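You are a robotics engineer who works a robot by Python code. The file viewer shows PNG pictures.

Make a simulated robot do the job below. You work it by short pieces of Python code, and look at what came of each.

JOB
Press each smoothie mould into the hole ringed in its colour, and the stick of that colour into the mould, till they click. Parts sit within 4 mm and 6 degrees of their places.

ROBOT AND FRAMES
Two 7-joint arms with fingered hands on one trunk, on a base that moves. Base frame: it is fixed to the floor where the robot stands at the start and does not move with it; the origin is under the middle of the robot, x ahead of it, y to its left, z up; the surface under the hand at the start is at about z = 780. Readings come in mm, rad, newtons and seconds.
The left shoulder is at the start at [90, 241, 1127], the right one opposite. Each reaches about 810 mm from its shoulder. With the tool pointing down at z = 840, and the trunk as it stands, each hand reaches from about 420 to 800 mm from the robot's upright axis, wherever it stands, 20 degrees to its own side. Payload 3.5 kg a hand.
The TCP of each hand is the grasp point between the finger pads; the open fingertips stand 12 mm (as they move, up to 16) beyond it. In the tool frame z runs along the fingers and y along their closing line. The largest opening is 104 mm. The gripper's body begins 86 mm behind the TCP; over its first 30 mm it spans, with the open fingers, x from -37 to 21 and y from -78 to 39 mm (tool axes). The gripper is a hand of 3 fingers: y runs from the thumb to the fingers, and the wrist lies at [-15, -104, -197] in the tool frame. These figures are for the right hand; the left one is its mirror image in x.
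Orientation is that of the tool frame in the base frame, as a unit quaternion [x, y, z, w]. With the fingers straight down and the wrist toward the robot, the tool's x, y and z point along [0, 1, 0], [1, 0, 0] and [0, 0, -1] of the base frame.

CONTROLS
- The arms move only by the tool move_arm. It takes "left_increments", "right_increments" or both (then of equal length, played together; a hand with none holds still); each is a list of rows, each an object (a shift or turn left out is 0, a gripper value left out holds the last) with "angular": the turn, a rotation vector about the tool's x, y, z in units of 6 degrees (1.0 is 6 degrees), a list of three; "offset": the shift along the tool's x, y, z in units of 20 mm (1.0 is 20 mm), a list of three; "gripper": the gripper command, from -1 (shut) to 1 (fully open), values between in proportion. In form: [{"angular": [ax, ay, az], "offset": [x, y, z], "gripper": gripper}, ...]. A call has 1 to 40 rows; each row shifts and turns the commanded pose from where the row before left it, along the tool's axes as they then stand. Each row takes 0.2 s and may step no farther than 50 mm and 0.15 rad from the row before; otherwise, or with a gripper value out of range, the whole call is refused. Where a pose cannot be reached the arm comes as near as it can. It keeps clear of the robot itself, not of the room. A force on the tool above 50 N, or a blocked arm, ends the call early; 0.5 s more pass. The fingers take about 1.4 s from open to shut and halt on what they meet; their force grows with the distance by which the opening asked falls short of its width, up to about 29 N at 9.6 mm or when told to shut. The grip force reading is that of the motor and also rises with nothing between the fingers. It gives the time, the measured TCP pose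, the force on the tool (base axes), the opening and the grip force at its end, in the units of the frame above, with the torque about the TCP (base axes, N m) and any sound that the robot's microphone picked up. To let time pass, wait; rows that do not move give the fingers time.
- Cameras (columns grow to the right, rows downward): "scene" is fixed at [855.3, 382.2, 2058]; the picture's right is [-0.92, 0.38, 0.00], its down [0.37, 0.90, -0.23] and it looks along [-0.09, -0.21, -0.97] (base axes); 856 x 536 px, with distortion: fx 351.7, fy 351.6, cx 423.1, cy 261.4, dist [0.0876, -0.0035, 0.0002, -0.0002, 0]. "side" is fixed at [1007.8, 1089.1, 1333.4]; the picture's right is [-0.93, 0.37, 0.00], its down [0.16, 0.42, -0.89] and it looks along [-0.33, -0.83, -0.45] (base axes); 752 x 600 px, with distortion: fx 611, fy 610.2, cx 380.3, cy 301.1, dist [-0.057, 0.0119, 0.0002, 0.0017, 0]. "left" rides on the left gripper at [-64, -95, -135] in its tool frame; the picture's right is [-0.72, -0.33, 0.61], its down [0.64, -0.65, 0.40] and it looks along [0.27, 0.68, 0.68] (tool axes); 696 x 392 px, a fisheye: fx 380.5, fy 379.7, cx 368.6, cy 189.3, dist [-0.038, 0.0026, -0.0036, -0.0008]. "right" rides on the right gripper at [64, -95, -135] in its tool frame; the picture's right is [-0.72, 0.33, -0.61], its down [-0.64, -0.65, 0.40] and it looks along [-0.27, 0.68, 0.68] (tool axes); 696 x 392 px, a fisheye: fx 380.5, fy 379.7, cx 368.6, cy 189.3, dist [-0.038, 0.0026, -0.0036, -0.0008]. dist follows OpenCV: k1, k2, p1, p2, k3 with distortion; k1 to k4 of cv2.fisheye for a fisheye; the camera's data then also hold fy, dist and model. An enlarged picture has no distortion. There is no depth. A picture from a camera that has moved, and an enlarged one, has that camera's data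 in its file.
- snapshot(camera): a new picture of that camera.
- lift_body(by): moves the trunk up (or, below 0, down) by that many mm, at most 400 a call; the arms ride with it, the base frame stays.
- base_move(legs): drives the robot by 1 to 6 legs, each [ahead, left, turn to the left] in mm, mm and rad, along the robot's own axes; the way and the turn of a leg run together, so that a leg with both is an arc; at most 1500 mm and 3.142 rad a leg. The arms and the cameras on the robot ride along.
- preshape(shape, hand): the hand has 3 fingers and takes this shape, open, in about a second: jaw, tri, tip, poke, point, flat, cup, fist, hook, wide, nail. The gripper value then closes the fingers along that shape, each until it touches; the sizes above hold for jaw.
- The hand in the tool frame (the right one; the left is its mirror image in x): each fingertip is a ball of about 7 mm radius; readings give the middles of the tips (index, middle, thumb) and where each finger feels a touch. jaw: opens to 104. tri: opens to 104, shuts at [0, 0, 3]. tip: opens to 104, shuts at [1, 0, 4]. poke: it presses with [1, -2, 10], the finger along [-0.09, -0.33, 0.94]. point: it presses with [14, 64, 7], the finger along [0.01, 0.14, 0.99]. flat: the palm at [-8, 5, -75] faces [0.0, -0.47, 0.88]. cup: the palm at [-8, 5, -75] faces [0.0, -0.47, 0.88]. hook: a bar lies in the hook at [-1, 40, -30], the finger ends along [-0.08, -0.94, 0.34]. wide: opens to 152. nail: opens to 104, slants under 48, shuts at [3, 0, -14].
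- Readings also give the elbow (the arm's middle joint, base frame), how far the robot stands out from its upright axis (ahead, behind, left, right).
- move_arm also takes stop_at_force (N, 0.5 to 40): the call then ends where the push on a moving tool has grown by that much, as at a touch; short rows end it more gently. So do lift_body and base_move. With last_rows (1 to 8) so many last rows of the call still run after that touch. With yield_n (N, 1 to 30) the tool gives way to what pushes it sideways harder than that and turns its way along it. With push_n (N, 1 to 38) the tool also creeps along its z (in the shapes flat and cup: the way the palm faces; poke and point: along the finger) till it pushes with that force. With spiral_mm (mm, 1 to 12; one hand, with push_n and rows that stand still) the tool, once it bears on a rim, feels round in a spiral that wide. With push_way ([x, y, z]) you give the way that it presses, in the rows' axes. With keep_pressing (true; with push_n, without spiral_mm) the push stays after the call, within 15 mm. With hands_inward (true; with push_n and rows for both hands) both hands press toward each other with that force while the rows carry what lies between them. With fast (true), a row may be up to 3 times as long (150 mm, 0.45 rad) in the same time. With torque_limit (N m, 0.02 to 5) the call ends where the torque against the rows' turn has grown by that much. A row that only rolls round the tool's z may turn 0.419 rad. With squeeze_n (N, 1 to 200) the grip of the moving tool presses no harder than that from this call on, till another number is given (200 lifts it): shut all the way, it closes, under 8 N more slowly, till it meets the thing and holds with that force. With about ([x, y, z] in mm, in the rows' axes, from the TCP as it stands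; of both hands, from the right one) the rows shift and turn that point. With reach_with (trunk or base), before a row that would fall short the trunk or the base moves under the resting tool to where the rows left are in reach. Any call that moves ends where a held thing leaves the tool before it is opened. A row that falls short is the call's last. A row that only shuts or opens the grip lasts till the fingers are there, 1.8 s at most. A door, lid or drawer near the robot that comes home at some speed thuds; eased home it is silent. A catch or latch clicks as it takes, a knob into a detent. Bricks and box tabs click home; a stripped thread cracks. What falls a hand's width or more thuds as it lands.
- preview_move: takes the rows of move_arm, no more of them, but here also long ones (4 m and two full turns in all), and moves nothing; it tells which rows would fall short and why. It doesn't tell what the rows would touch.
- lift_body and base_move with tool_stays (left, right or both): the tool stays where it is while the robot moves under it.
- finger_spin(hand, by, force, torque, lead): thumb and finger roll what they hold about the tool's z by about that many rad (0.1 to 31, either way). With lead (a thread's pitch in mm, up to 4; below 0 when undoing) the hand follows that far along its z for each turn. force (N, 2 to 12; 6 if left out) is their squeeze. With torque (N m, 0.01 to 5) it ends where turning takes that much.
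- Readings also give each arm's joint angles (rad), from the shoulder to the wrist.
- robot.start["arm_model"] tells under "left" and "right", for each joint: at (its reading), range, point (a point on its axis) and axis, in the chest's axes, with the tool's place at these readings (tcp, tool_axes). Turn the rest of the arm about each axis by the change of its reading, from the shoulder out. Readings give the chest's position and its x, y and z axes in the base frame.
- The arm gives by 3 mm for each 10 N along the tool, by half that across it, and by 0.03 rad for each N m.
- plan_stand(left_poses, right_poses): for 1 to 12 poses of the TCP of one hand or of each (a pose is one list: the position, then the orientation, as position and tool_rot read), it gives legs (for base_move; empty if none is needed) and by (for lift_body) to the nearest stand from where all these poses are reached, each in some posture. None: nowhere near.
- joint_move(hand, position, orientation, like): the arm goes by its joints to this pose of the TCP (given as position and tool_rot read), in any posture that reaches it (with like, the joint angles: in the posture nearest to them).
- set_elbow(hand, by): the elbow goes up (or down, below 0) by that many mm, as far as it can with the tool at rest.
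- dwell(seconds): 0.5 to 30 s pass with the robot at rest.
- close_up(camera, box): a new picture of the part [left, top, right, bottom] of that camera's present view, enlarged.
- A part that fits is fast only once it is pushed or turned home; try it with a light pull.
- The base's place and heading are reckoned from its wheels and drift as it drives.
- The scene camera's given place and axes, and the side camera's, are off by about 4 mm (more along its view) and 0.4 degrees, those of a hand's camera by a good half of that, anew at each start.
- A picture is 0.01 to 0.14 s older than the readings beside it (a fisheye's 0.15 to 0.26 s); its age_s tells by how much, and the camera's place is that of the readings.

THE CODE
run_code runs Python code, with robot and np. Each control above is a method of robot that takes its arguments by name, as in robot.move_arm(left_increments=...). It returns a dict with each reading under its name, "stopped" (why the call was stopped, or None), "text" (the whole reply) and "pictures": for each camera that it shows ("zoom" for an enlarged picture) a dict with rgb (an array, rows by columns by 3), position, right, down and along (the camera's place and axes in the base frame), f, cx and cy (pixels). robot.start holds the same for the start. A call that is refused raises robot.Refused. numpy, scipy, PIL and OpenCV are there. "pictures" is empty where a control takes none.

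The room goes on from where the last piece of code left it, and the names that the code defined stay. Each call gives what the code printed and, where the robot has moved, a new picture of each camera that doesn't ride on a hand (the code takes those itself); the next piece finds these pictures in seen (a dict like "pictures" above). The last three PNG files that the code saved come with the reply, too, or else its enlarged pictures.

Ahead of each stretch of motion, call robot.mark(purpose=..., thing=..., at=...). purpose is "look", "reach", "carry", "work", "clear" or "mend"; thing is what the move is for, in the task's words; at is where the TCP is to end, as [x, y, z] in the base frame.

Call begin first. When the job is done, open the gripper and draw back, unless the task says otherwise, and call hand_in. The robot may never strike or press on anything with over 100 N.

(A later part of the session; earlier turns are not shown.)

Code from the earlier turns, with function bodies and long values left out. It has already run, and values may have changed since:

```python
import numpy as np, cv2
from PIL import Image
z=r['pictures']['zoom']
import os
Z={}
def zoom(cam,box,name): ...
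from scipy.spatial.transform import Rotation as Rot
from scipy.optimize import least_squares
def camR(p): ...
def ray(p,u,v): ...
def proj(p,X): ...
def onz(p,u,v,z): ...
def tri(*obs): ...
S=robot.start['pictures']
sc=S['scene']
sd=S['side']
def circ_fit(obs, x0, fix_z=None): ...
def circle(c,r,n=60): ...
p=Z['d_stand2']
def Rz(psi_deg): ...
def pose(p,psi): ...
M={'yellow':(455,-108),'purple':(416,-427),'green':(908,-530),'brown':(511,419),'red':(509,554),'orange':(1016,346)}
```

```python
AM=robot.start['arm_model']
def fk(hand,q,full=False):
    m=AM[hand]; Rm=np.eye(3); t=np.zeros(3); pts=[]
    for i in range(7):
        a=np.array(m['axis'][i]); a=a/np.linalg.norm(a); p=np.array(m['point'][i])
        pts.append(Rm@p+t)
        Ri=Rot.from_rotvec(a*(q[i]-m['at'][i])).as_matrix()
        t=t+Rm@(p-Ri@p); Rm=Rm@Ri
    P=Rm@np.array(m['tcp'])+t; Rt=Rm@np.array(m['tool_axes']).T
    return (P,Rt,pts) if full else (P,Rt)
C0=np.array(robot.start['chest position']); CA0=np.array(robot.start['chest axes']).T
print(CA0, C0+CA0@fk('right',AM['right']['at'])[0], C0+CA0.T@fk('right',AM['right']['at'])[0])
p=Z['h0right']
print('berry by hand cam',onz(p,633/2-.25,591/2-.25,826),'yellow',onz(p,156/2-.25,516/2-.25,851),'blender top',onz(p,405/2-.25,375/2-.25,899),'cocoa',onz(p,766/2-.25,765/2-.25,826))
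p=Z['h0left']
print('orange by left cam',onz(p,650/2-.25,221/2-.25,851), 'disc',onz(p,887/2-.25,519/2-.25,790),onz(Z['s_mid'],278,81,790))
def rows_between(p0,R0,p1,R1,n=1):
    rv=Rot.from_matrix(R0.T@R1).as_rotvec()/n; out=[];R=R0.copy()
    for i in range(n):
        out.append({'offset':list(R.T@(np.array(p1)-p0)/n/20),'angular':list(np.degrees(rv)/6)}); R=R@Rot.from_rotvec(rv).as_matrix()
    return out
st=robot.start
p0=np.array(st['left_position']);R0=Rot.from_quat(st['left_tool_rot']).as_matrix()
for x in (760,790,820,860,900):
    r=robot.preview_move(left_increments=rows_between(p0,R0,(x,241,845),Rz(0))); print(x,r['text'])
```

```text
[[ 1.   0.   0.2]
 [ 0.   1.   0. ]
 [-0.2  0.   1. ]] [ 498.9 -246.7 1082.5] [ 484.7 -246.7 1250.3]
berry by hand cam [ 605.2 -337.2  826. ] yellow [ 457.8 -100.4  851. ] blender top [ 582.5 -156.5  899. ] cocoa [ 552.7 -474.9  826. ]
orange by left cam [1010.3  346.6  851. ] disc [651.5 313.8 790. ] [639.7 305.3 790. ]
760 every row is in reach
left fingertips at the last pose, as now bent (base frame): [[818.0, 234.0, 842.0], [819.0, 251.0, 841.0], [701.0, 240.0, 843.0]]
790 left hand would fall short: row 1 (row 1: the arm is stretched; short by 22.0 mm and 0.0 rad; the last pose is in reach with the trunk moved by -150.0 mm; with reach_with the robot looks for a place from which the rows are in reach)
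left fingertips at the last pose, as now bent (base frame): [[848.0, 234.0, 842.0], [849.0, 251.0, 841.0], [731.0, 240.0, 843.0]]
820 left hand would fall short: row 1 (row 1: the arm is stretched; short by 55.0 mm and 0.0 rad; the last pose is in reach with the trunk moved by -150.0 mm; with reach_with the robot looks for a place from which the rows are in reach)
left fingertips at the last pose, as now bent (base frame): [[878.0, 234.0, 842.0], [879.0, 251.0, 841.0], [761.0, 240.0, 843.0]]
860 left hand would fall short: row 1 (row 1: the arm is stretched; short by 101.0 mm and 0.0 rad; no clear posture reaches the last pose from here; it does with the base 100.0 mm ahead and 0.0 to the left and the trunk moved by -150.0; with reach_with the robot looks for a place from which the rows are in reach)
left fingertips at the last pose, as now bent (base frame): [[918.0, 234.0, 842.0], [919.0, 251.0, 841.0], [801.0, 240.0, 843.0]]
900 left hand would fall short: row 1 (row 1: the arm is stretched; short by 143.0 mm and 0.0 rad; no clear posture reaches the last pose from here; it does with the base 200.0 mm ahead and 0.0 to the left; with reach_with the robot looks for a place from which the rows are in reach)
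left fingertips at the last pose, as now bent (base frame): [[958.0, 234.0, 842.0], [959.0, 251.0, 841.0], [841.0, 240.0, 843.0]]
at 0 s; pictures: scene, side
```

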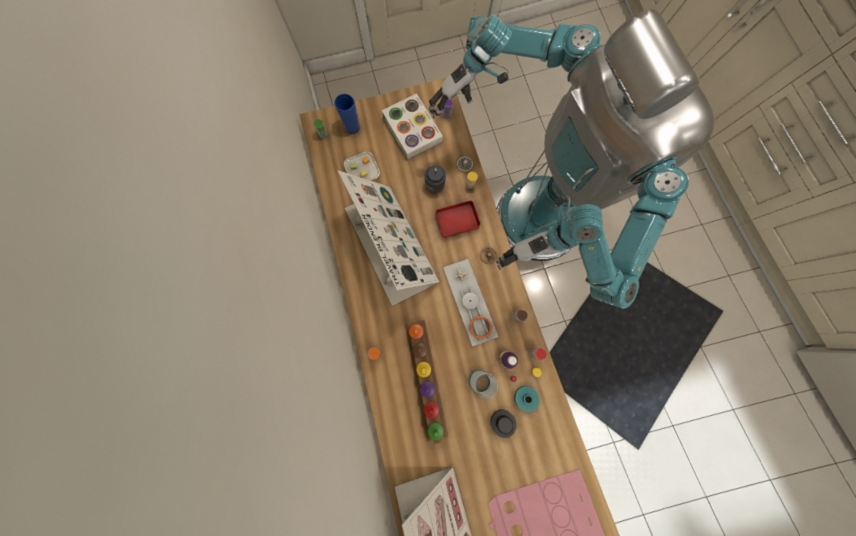

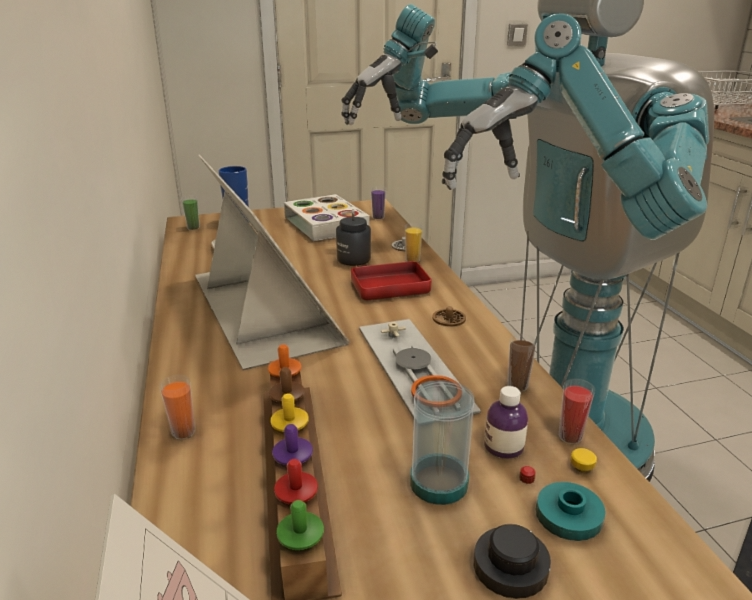

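```python
last=dict(robot.start); LOG=[]
GAP={'left':104.,'right':104.}
def upd(r):
    global last
    last={**last,**{k:v for k,v in r.items() if k!='pictures'}}; return r
def cur(h): return np.array(last[h+'_position'],float), Rot.from_quat(last[h+'_tool_rot']).as_matrix()
def psi_of(R): return np.degrees(np.arctan2(R[1,1],R[0,1]))
def g_of(gap): return float(np.clip(gap/52.-1,-1,1))
def dense(pts,rad):
    pts=[np.array(p,float) for p in pts]; out=[pts[0]]
    for i in range(1,len(pts)-1):
        a,b,c=pts[i-1],pts[i],pts[i+1]
        la,lc=np.linalg.norm((b-a)[:3]),np.linalg.norm((c-b)[:3])
        r=rad[i-1] if hasattr(rad,'__len__') else rad
        fa=min(r/max(la,1e-6),0.5 if i>1 else 0.9); fc=min(r/max(lc,1e-6),0.5 if i<len(pts)-2 else 0.9)
        A=b+(a-b)*fa; C=b+(c-b)*fc
        s=out[-1]
        out+= [s+(A-s)*t for t in np.linspace(0,1,30)[1:]]
        out+= [(1-t)**2*A+2*t*(1-t)*b+t*t*C for t in np.linspace(0,1,30)[1:]]
    s=out[-1]; out+=[s+(pts[-1]-s)*t for t in np.linspace(0,1,30)[1:]]
    return np.array(out)
def plan(h,wps,v=40,acc=12,rad=50,n=None,start=None):
    # wps: (x,y,z,psi,gap or None); returns rows and sampled path
    p0,R0=start if start is not None else cur(h)
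    ps0=psi_of(R0); gp=GAP[h]; pts=[[*p0,ps0,gp]]
    for w in wps:
        gp=gp if (len(w)<5 or w[4] is None) else w[4]; pts.append([*w[:4],gp])
    D=dense(pts,rad)
    d=np.diff(D,axis=0); ds=np.maximum(np.linalg.norm(d[:,:3],axis=1),np.abs(d[:,3])*v/7.5)+1e-9
    s=np.r_[0,np.cumsum(ds)]; L=s[-1]
    def prof(n):
        k=np.arange(n)+.5; w=np.minimum(np.minimum(k,n-k)*acc,v); return w
    if n is None:
        n=1
        while prof(n).sum()<L: n+=1
    w=prof(n); sk=np.cumsum(w)/w.sum()*L
    Q=np.array([np.interp(sk,s,D[:,j]) for j in range(5)]).T
    tilt=Rot.from_matrix(Rz(ps0).T@R0).as_rotvec()
    rows=[];p=p0.copy();R=R0.copy()
    for i,q in enumerate(Q):
        Rn=Rz(q[3])@Rot.from_rotvec(tilt*(1-sk[i]/L)).as_matrix()
        row={'offset':[float(x) for x in R.T@(q[:3]-p)/20],'angular':[float(x) for x in np.degrees(Rot.from_matrix(R.T@Rn).as_rotvec())/6]}
        if abs(pts[-1][4]-GAP[h])>1e-6 or abs(q[4]-GAP[h])>1e-6: row['gripper']=g_of(q[4])
        rows.append(row); p=q[:3].copy(); R=Rn
    return rows,Q
def brief(r,hs=('left','right')):
    if r.get('stopped'): print('STOPPED:',r['stopped'])
    for h in hs:
        p,R=cur(h); print(h,'p',p,'psi %.1f'%psi_of(R),'tilt',np.degrees(R[:2,2]).round(2),'F',last[h+'_wrist_force'],'M',last[h+'_moment'],'gap',last[h+'_finger_gap'],'grip',last[h+'_finger_force'])
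    known=set(robot.start.keys())
    for line in r['text'].split('\n'):
        if line.split(':')[0] not in known and not line.startswith('at '): print('  >',line)
    print('t',last['time_s'],'base',last['robot x, y, heading'])
def go(h,wps,v=40,acc=12,rad=50,check=True,start=None,**kw):
    rows,Q=plan(h,wps,v,acc,rad,start=start)
    if check:
        t=robot.preview_move(**{h+'_increments':rows})['text']
        if not t.startswith('every row is in reach'): print('PREVIEW:',t); raise RuntimeError('preview')
    r=upd(robot.move_arm(**{h+'_increments':rows},**kw)); GAP[h]=float(Q[-1,4]); brief(r,(h,)); return r
def snap(h,name=None,save=True):
    r=robot.snapshot(camera=h); p=r['pictures'][h]; p['tcp'],p['R']=cur(h); p['hand']=h; p['tips']=np.array(last[h+'_fingertips']); p['base']=last['robot x, y, heading']
    if name: Z[name]=p
    if name and save: Image.fromarray(p['rgb']).resize((1392,784),Image.BICUBIC).save(name+'.png')
    return p
def hz(h,box,name,save=True):
    p=robot.close_up(camera=h,box=[int(b) for b in box])['pictures']['zoom']; p['tcp'],p['R']=cur(h); p['hand']=h; p['tips']=np.array(last[h+'_fingertips']); p['base']=last['robot x, y, heading']
    Z[name]=p
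    if save: Image.fromarray(p['rgb']).save(name+'.png')
    return p
robot.mark(purpose='reach',thing='yellow (banana) smoothie mould',at=[456,-104,845])
r=go('right',[(458,-108,975,20,78),(456,-104,915,20,70)],rad=70)
print(r['text'])
p=snap('right','y1')
uv=proj(p,[(456,-104,825)])[0]; print(uv)
hz('right',[uv[0]-90,uv[1]-70,uv[0]+90,uv[1]+70],'y1z')
```

```text
right p [ 454.1 -103.7  915.7] psi 19.8 tilt [ 0.  -0.2] F [0.4, -0.1, -0.1] M [0.03, -0.02, 0.02] gap 68.2 grip 0.1
  > right joints allow a turn about the tool's z of: [1.745, -4.014]
t 2.5 base [-1.5, 0.5, -0.001]
time_s: 2.5
left_position: [508.8, 262.1, 1075.5]
left_tool_rot: [0.707, 0.708, 0.0, 0.001]
left_wrist_force: [0.1, 0.1, 0.2]
left_moment: [0.01, 0.03, -0.01]
left_finger_gap: 103.5
left_finger_force: 0.1
left_shape: jaw
left_fingertips: [[-5.2, 58.0, 2.4], [11.6, 59.3, 3.4], [0.0, -59.0, 2.2]]
left_joint angles: [1.398, 0.777, -0.522, 2.058, 1.038, -2.011, 0.789]
left_elbow: [307.7, 444.4, 1069.3]
right_position: [454.1, -103.7, 915.7]
right_tool_rot: [0.575, 0.818, -0.001, 0.001]
right_wrist_force: [0.4, -0.1, -0.1]
right_moment: [0.03, -0.02, 0.02]
right_finger_gap: 68.2
right_finger_force: 0.1
right_shape: jaw
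right_fingertips: [[5.7, 40.1, 4.0], [-10.9, 41.7, 3.9], [0.2, -40.3, 2.4]]
right_joint angles: [1.304, 0.702, -1.124, 2.316, 0.81, -1.604, 1.049]
right_elbow: [314.2, -416.6, 1025.3]
right joints allow a turn about the tool's z of: [1.745, -4.014]
trunk travel left (down, up): [-225.0, 529.0]
robot x, y, heading: [-1.5, 0.5, -0.001]
stands out: [585.0, 240.0, 519.0, 487.0]
chest position: [70.4, -0.4, 1130.7]
chest axes: [[0.9807, 0.0, -0.1955], [0.0, 1.0, 0.0], [0.1955, 0.0, 0.9807]]
[275.9 296.6]
at 4 s; pictures: scene, side, y1.png, y1z.png
```

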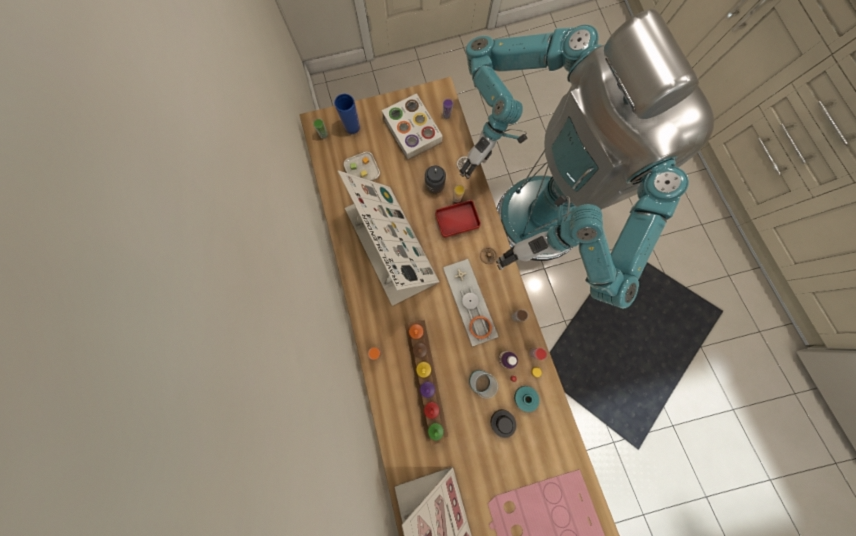

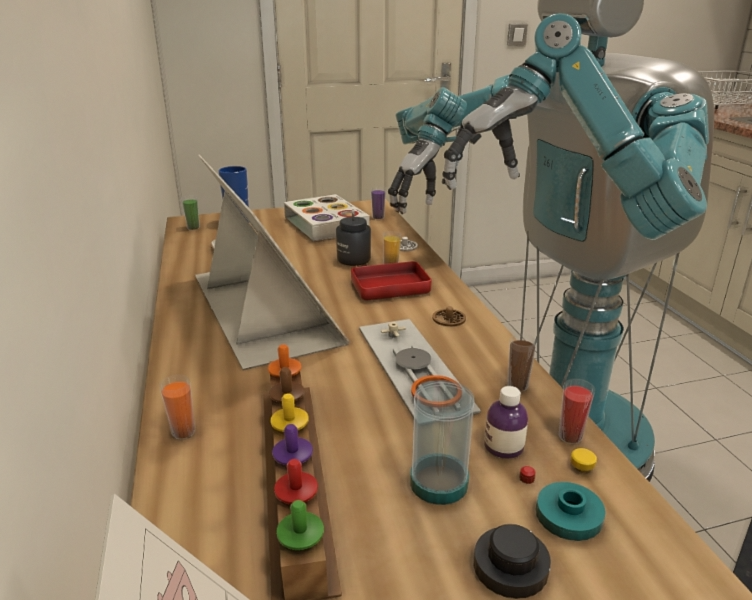

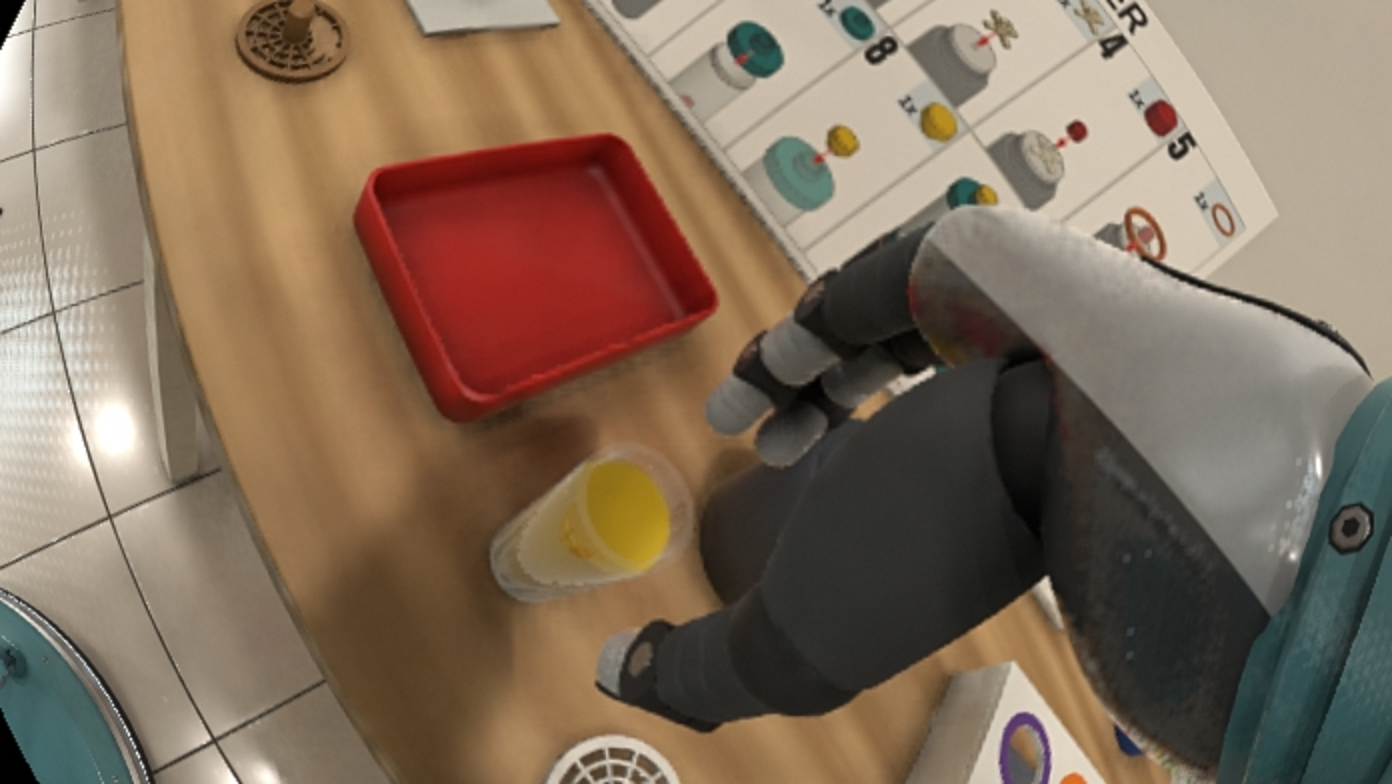

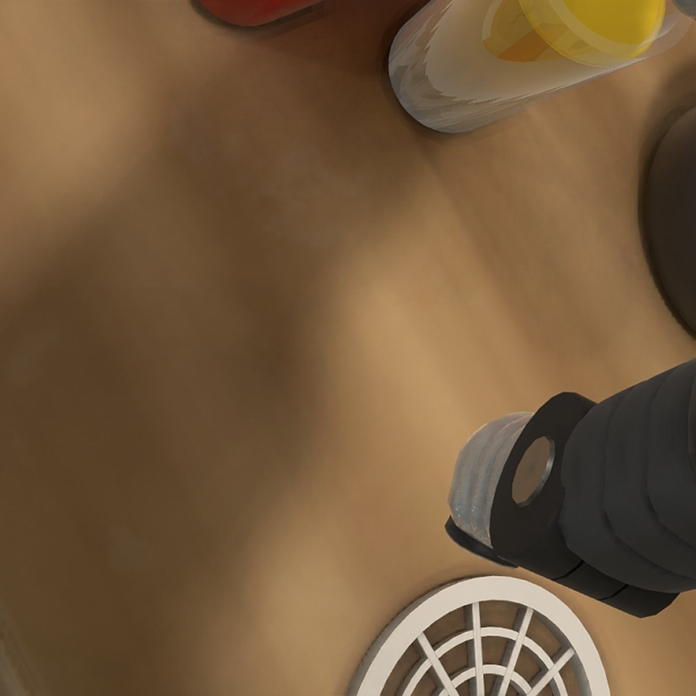

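```python
a=S['scene']['rgb'].astype(int); b=robot.snapshot(camera='scene')['pictures']['scene']['rgb'].astype(int)
d=np.abs(a-b).max(2); Image.fromarray(np.clip(d*3,0,255).astype(np.uint8)).save('diff.png')
zoom('side',[350,165,450,275],'y_side')
uv=(300,260); hz('right',[225,195,375,325],'y1z')
zoom('scene',[425,150,495,220],'y_scene'); os.remove('y_scene.png')
```

```text
at 4 s; pictures: diff.png, y_side.png, y1z.png
```

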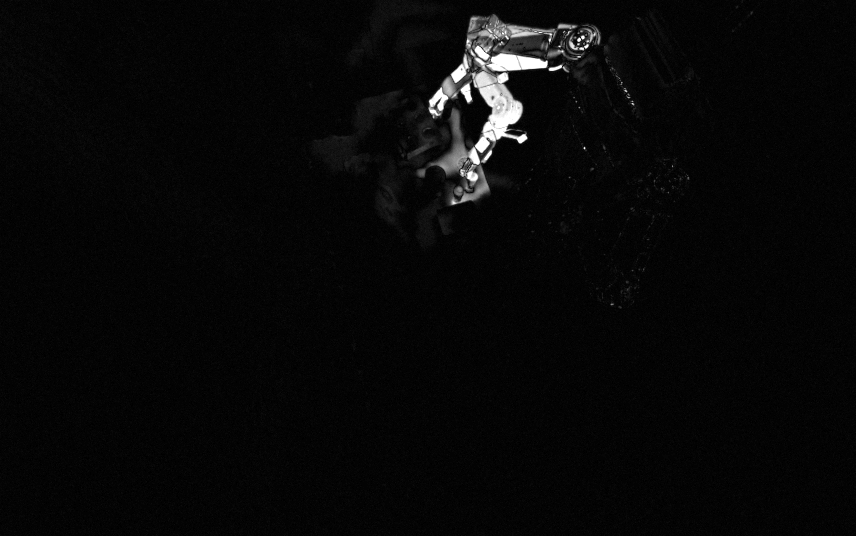

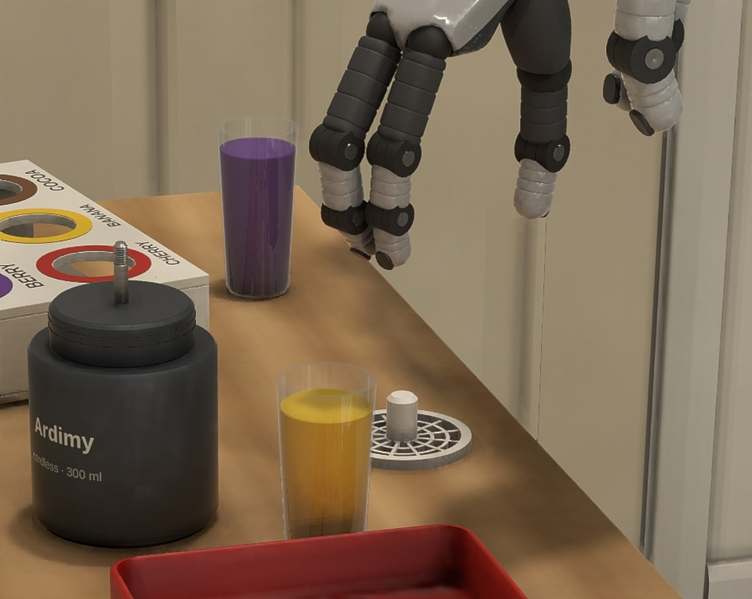

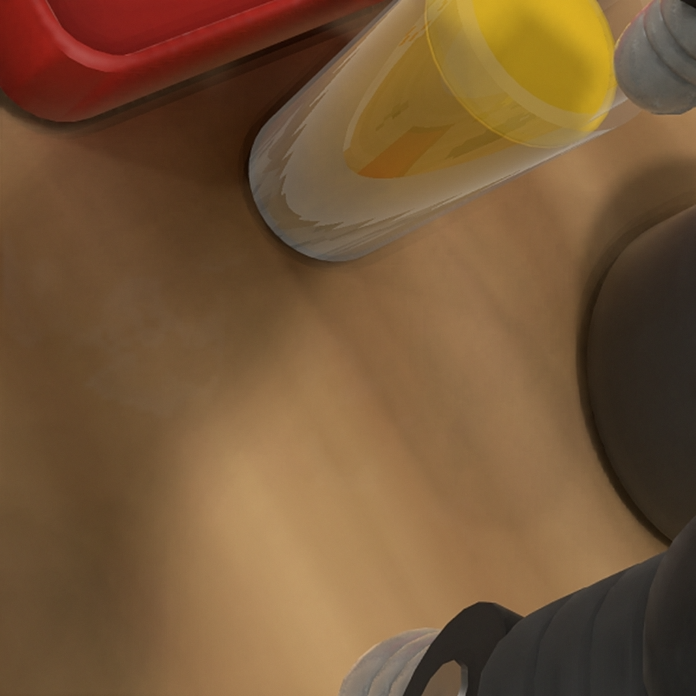

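```python
p=snap('right','y2')
hz('right',[240,160,400,300],'y2z')
zoom('scene',[425,150,495,220],'y_scene')
print(robot.snapshot(camera='side')['text'])
```

```text
taken
at 4 s; pictures: y2.png, y2z.png, y_scene.png
```

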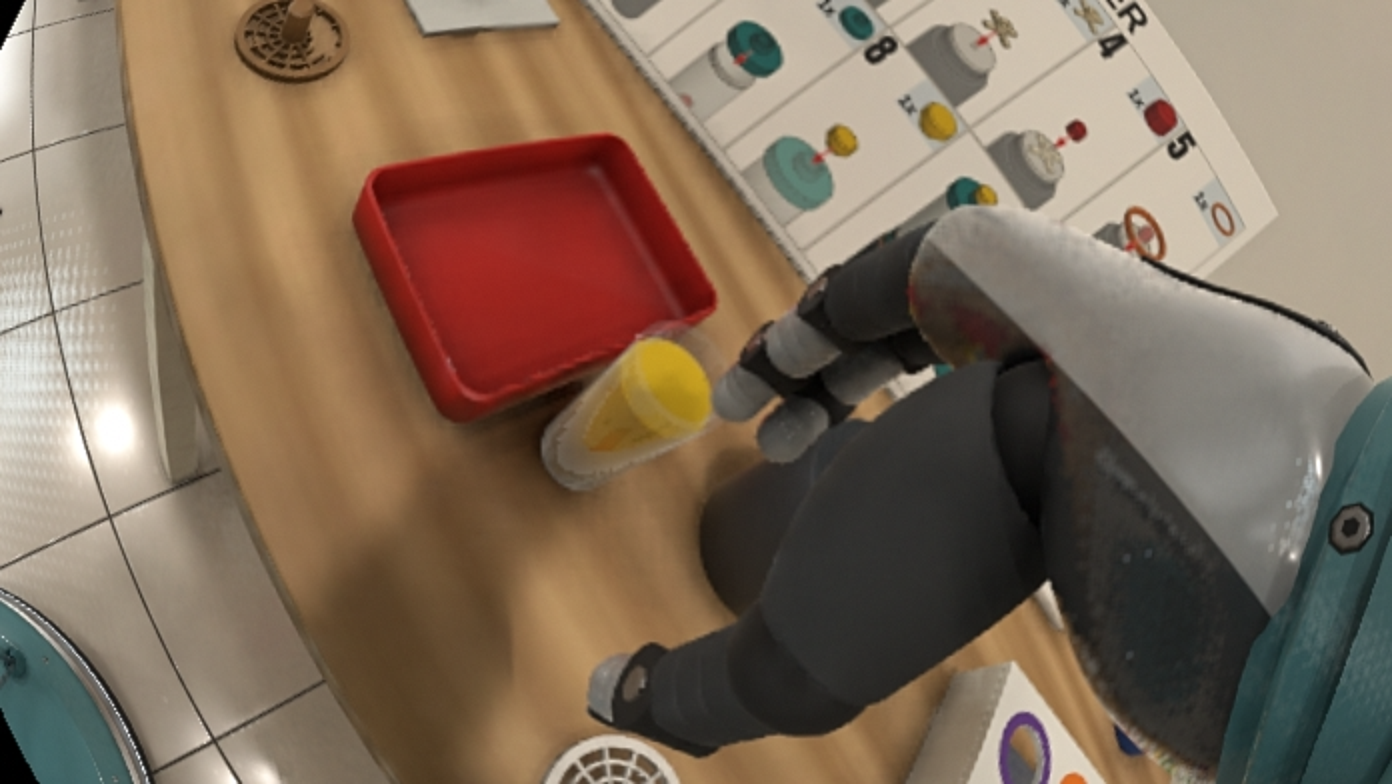

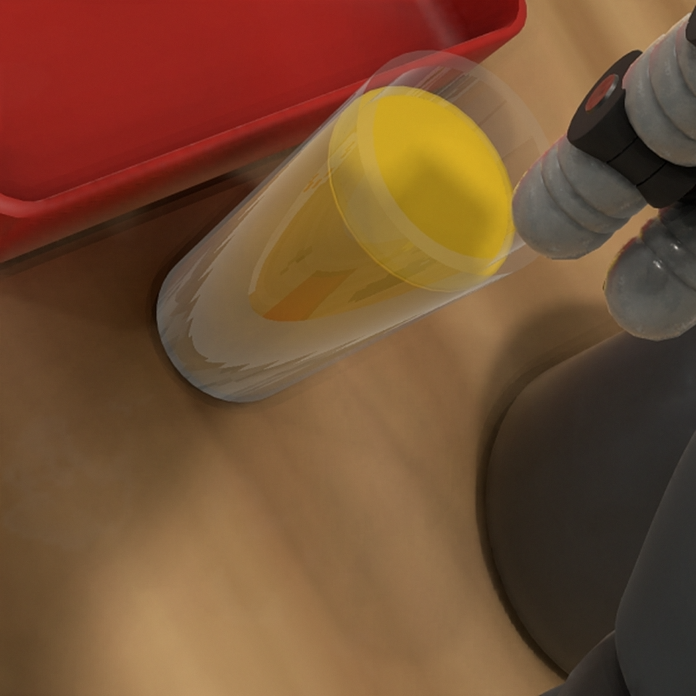

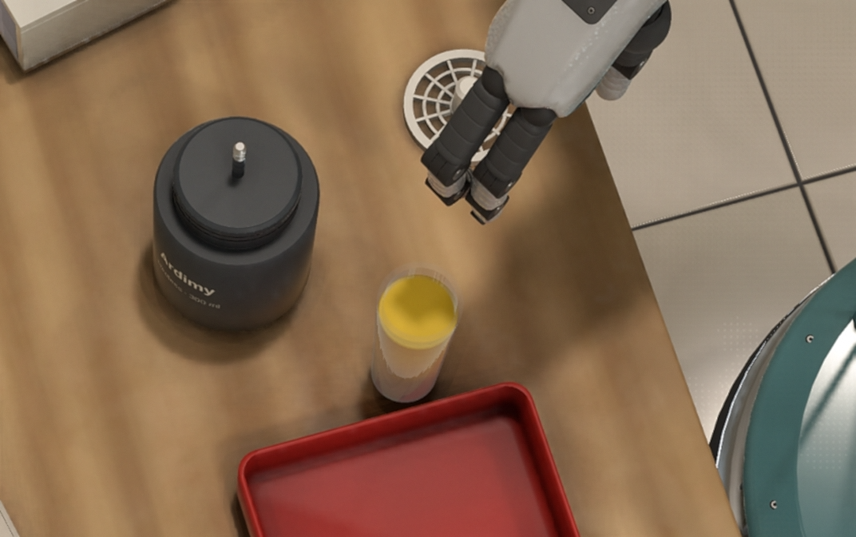

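```python
def dist_to_circle(p,pts,c,r,axis=None):
    C=circle(c,r,361); uv=proj(p,C); out=[]
    cen=uv.mean(0)
    for q in pts:
        q=np.array(q,float); i=np.argmin(np.linalg.norm(uv[:-1]-q,axis=1)); a=uv[(i-1)%360]; b=uv[i+1]
        t=(b-a)/np.linalg.norm(b-a); n=np.array([t[1],-t[0]])
        if n@(uv[i]-cen)<0: n=-n
        out.append(n@(q-uv[i]))
    return out
MS={'bot':(0,15.9),'liq':(73.5,19.3),'rim':(84,20.9)}
def fit_mould(obs,x0,zfix=None):
    def res(x):
        out=[]
        for p,d in obs:
            for k,pts in d.items():
                out+=dist_to_circle(p,pts,(x[0],x[1],x[2]+MS[k][0]),MS[k][1])
        if zfix is not None: out.append((x[2]-zfix)*100)
        return out
    s=least_squares(res,x0,diff_step=1e-4); return s.x,np.round(s.fun,1)
def overlay(p,curves,name,pts=None,scale=1):
    im=np.ascontiguousarray(cv2.resize(p['rgb'],None,fx=scale,fy=scale,interpolation=cv2.INTER_CUBIC)) if scale!=1 else p['rgb'].copy()
    for C in curves:
        for u,v in proj(p,C):
            if abs(u)<1e4 and abs(v)<1e4: cv2.circle(im,(int(round((u+.5)*scale-.5)),int(round((v+.5)*scale-.5))),1,(0,255,255),-1)
    if pts is not None:
        for u,v in proj(p,pts): cv2.drawMarker(im,(int(round((u+.5)*scale-.5)),int(round((v+.5)*scale-.5))),(255,0,255),cv2.MARKER_CROSS,12,1)
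    Image.fromarray(im).save(name+'.png')
def mould_curves(x,n=40): return [circle((x[0],x[1],x[2]+h),r,n) for h,r in MS.values()]
def tipsW(p): return p['tcp']+p['tips']@p['R'].T
p=Z['y2z']
ob={'liq':[(329,160),(345,108),(395,86),(460,115),(505,180),(500,266),(450,291),(380,260),(345,215)],'bot':[(156,310),(165,350),(195,388),(235,402)],'rim':[(357,120),(380,70),(430,50),(490,75),(540,140),(400,230),(470,275)]}
x,f=fit_mould([(p,ob)],[495,-75,778]); print(x,f)
x2,f=fit_mould([(p,ob)],[495,-75,778],780); print(x2,f)
print('fixed',tri((Z['y_scene'],418,311),(Z['y_side'],326,406)))
overlay(p,mould_curves(x),'o1',tipsW(p))
overlay(Z['y_side'],mould_curves(x),'o2',tipsW(p))
overlay(Z['y_scene'],mould_curves(x),'o3',tipsW(p))
print('leg',onz(Z['y2'],172/2,482/2,0),onz(Z['y2'],198/2,476/2,0))
```

```text
[527.9 -70.3 777.5] [ 0.5  1.7  0.7 -3.2 -3.4  0.4  0.7 -2.  -1.8  1.1 -0.1  2.   2.6 -2.5 -1.8  2.2  0.2 -2.9 -4.2 -0.9]
[525.9 -70.4 780. ] [ 0.4  1.1 -0.6 -4.8 -5.3 -1.6 -0.4 -2.3 -1.9 -0.6 -2.4 -0.5  0.5 -2.3 -2.6  0.4 -2.  -5.4 -3.9 -1.6 -0.2]
fixed (array([523.1, -77.1, 850.8]), [0.5, 0.5])
leg [451.2 216.4   0. ] [490.9 205.5   0. ]
at 4 s; pictures: o1.png, o2.png, o3.png
```

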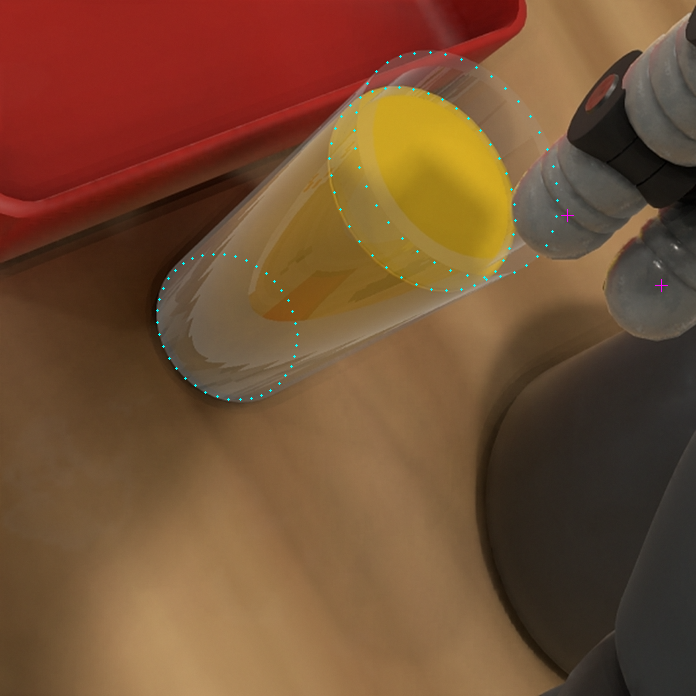

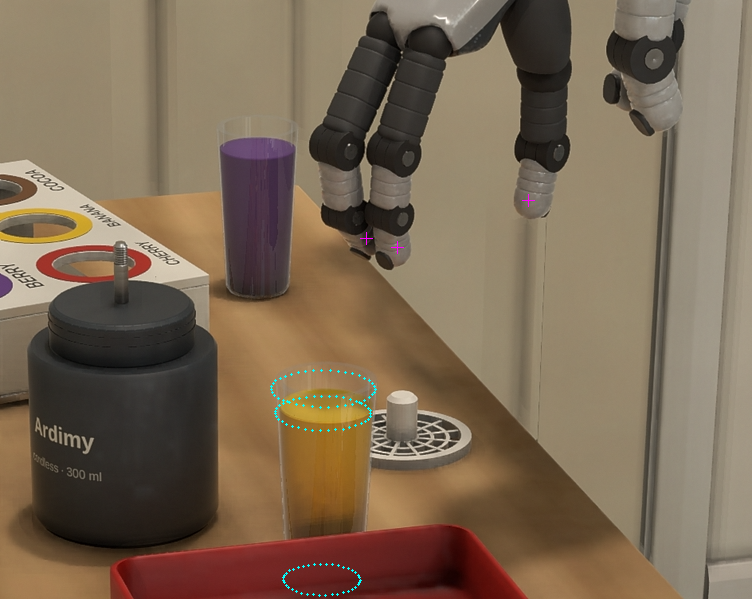

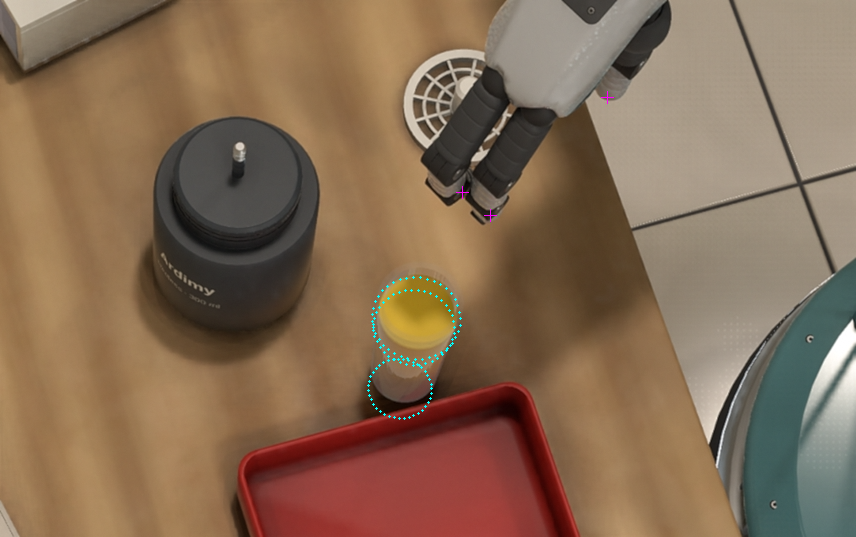

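```python
def tcp_for(h,c,psi,z,off=None):
    if off is None: off=(-2.0,0.3) if h=='right' else (2.0,0.3)
    R=Rz(psi); P=np.array([c[0],c[1],0.])-R@np.array([off[0],off[1],0]); return (float(P[0]),float(P[1]),z,psi)
g=tcp_for('right',(527,-70.4),20,848)
robot.mark(purpose='reach',thing='yellow (banana) smoothie mould',at=list(g[:3]))
r=go('right',[(g[0],g[1],905,20),g],rad=25,v=25,acc=8)
p=hz('right',[260,170,440,340],'y3z')
overlay(p,mould_curves(x),'o1',tipsW(p))
```

```text
right p [528.8 -68.7 847.5] psi 20.4 tilt [0.  0.2] F [-1.3, 0.4, 0.6] M [-0.03, -0.02, 0.0] gap 68.3 grip 0.0
  > right joints allow a turn about the tool's z of: [2.443, -3.316]
t 6.3 base [-1.5, 0.5, -0.001]
at 6 s; pictures: scene, side, y3z.png, o1.png
```

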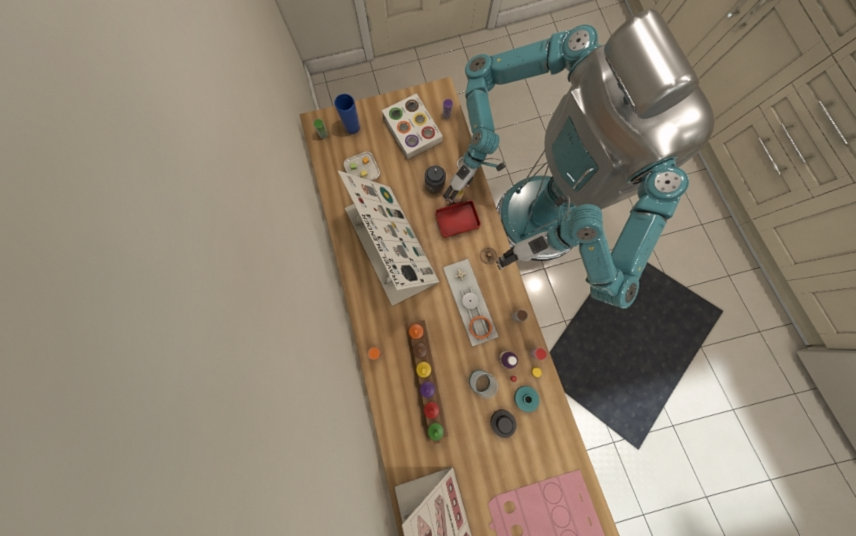

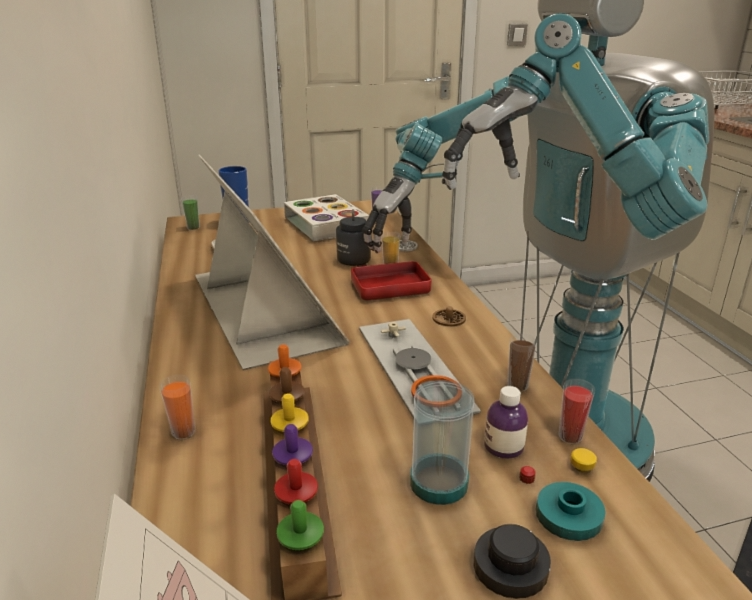

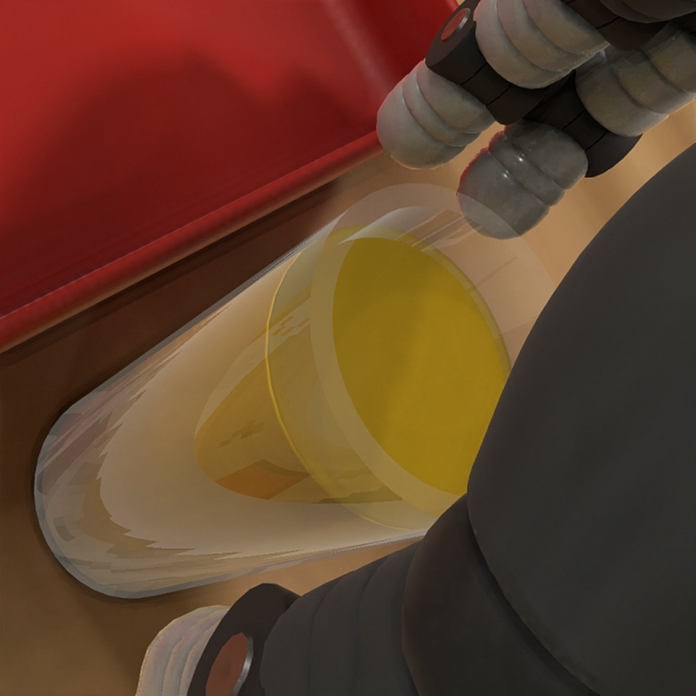

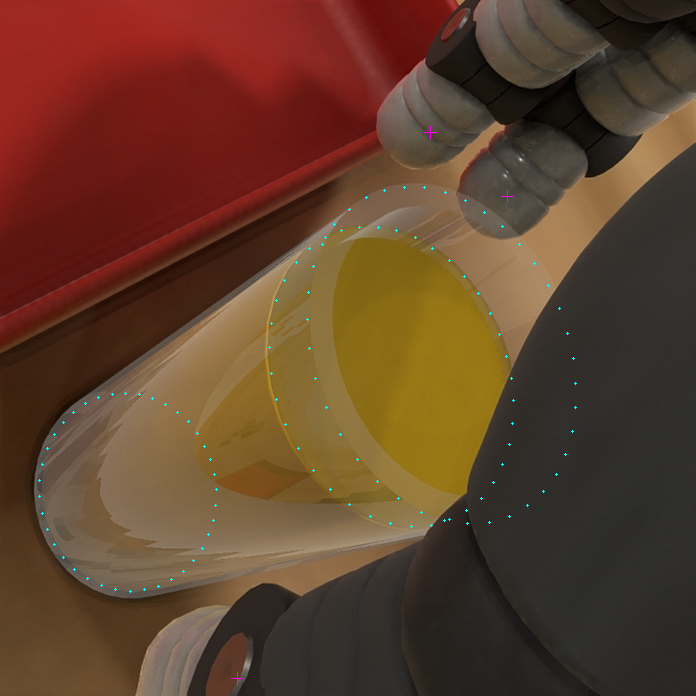

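```python
CMD={'left':cur('left'),'right':(np.array([527.9,-68.9,847.3]),Rz(20.2))}
def grip(h,gap=0,sq=None):
    kw={'squeeze_n':sq} if sq else {}
    r=upd(robot.move_arm(**{h+'_increments':[{'gripper':g_of(gap)}]},**kw)); GAP[h]=gap; brief(r,(h,)); print(last[h+'_fingertips']); return r
r=grip('right',0,20)
p=hz('right',[260,170,440,340],'y4z')
overlay(p,mould_curves(x),'o1',tipsW(p))
zoom('side',[345,185,435,275],'y_side2')
```

```text
right p [528.7 -68.8 847.3] psi 20.4 tilt [-0.   0.2] F [-0.1, 0.7, 0.1] M [-0.02, 0.03, 0.02] gap 32.4 grip 12.9
  > left_mean force: [0.03, -0.03, 0.13]
  > right_mean force: [-0.01, 0.17, 0.08]
  > right_touch: [[4.0, 16.0, 4.1], [-8.8, 15.7, 2.7], [-1.4, -21.8, 1.6]]
  > right joints allow a turn about the tool's z of: [2.443, -3.316]
t 8.2 base [-1.5, 0.5, -0.001]
[[6.0, 20.0, 3.7], [-11.4, 21.0, 3.4], [0.4, -26.0, 3.0]]
at 8 s; pictures: scene, side, y4z.png, o1.png, y_side2.png
```

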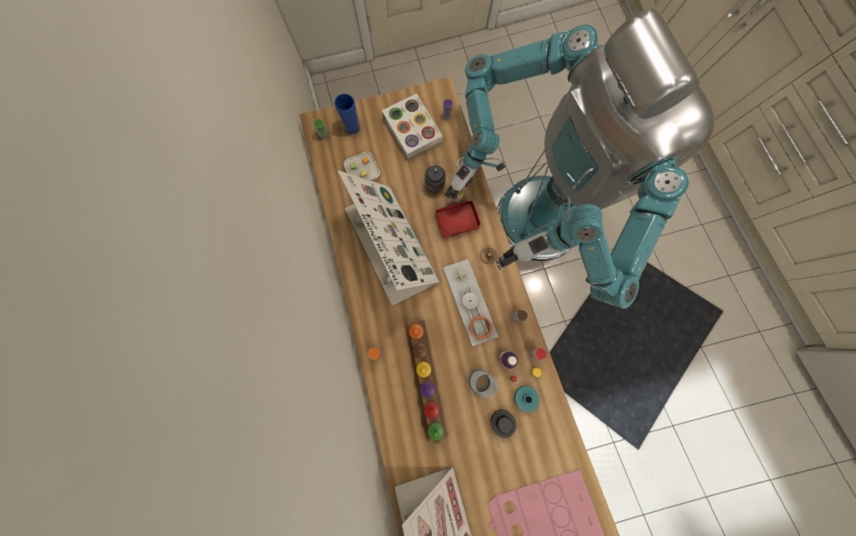

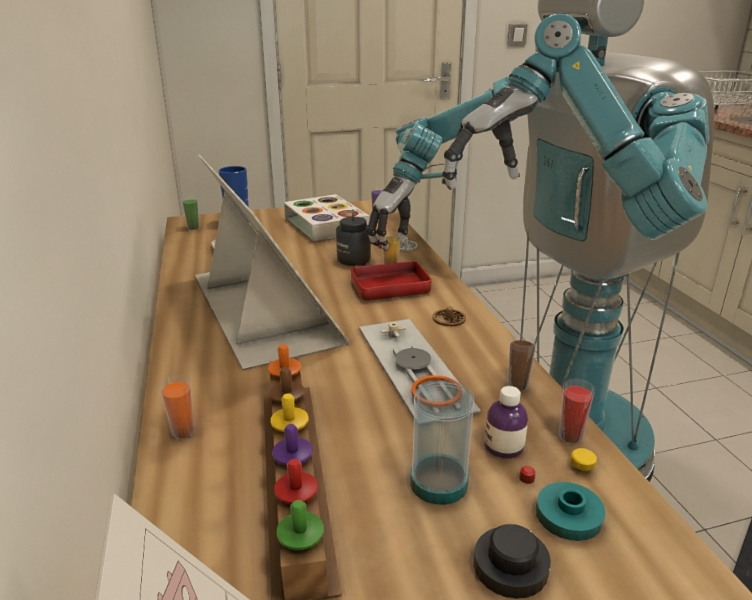

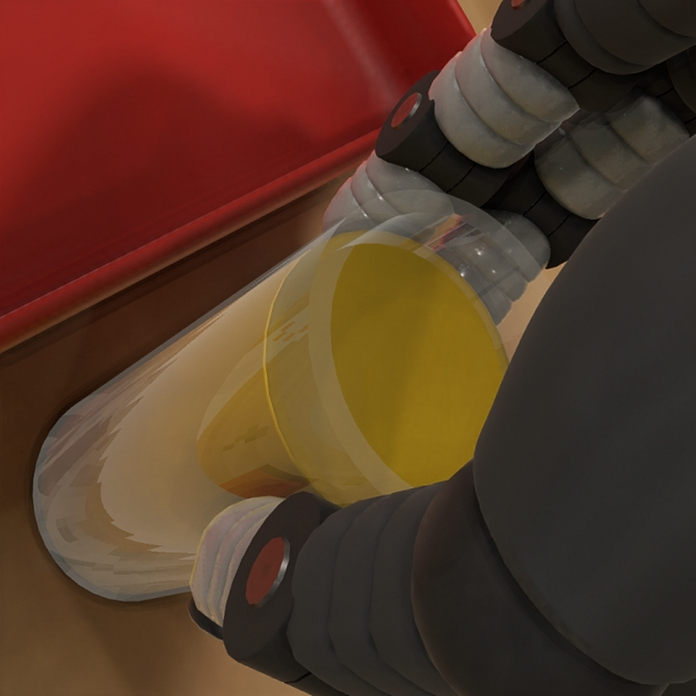

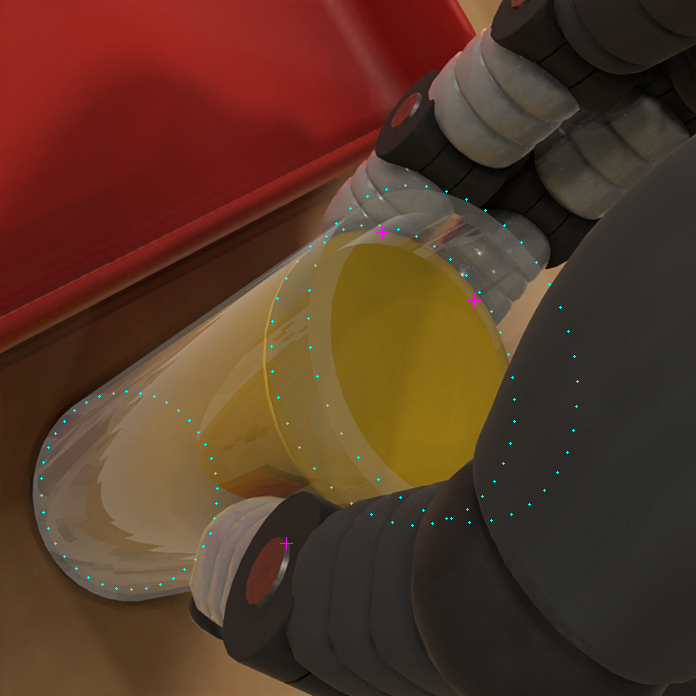

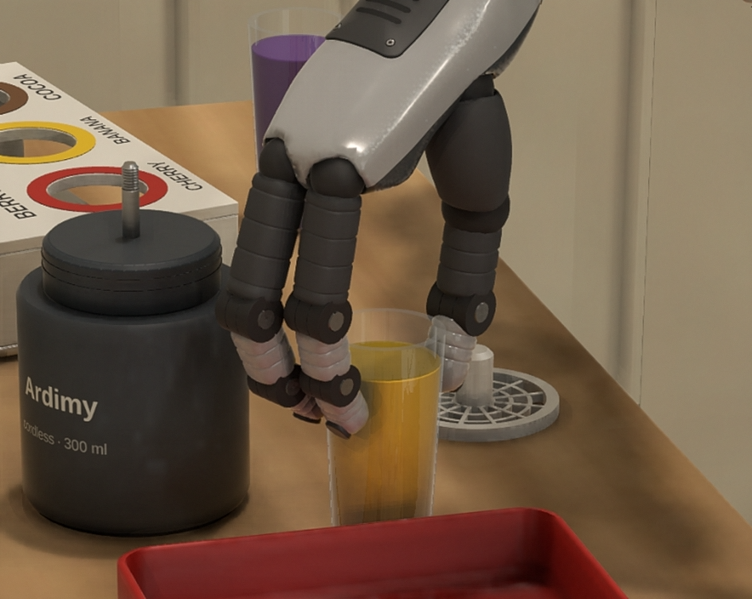

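```python
def go(h,wps,v=40,acc=12,rad=50,check=True,**kw):
    rows,Q=plan(h,wps,v,acc,rad,start=CMD[h])
    if check:
        t=robot.preview_move(**{h+'_increments':rows})['text']
        if not t.startswith('every row is in reach'): print('PREVIEW:',t); raise RuntimeError('preview')
    r=upd(robot.move_arm(**{h+'_increments':rows},**kw)); GAP[h]=float(Q[-1,4])
    CMD[h]=(Q[-1,:3].copy(),Rz(Q[-1,3])) if not r['stopped'] else cur(h)
    brief(r,(h,)); return r
HF={'green':(615.1,-478.0),'brown':(543.8,-485.7),'yellow':(536.8,-418.4),'red':(529.2,-354.5),'orange':(608.1,-412.5),'purple':(600.6,-346.9)}
g=tcp_for('right',(541,-410),0,917,(-2.2,-2.6))
robot.mark(purpose='carry',thing='yellow (banana) smoothie mould',at=[g[0],g[1],852])
c=CMD['right'][0]
r=go('right',[(c[0],c[1],935,20),(490,-160,975,12),(g[0],g[1],965,0),g],rad=60,v=38,acc=9)
p=snap('right','y5')
p=hz('right',[170,170,420,390],'y5z')
```

```text
right p [ 543.6 -408.5  916.8] psi 0.2 tilt [0.1 0.2] F [-0.7, 0.0, -0.6] M [0.02, -0.04, -0.03] gap 29.5 grip 20.1
  > right_touch: [[4.6, 16.4, 3.7], [-8.7, 16.4, 3.5], [0.0, -19.3, 3.1]]
  > right joints allow a turn about the tool's z of: [3.142, -2.094]
t 12.2 base [-1.5, 0.5, -0.001]
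at 12 s; pictures: scene, side, y5.png, y5z.png
```

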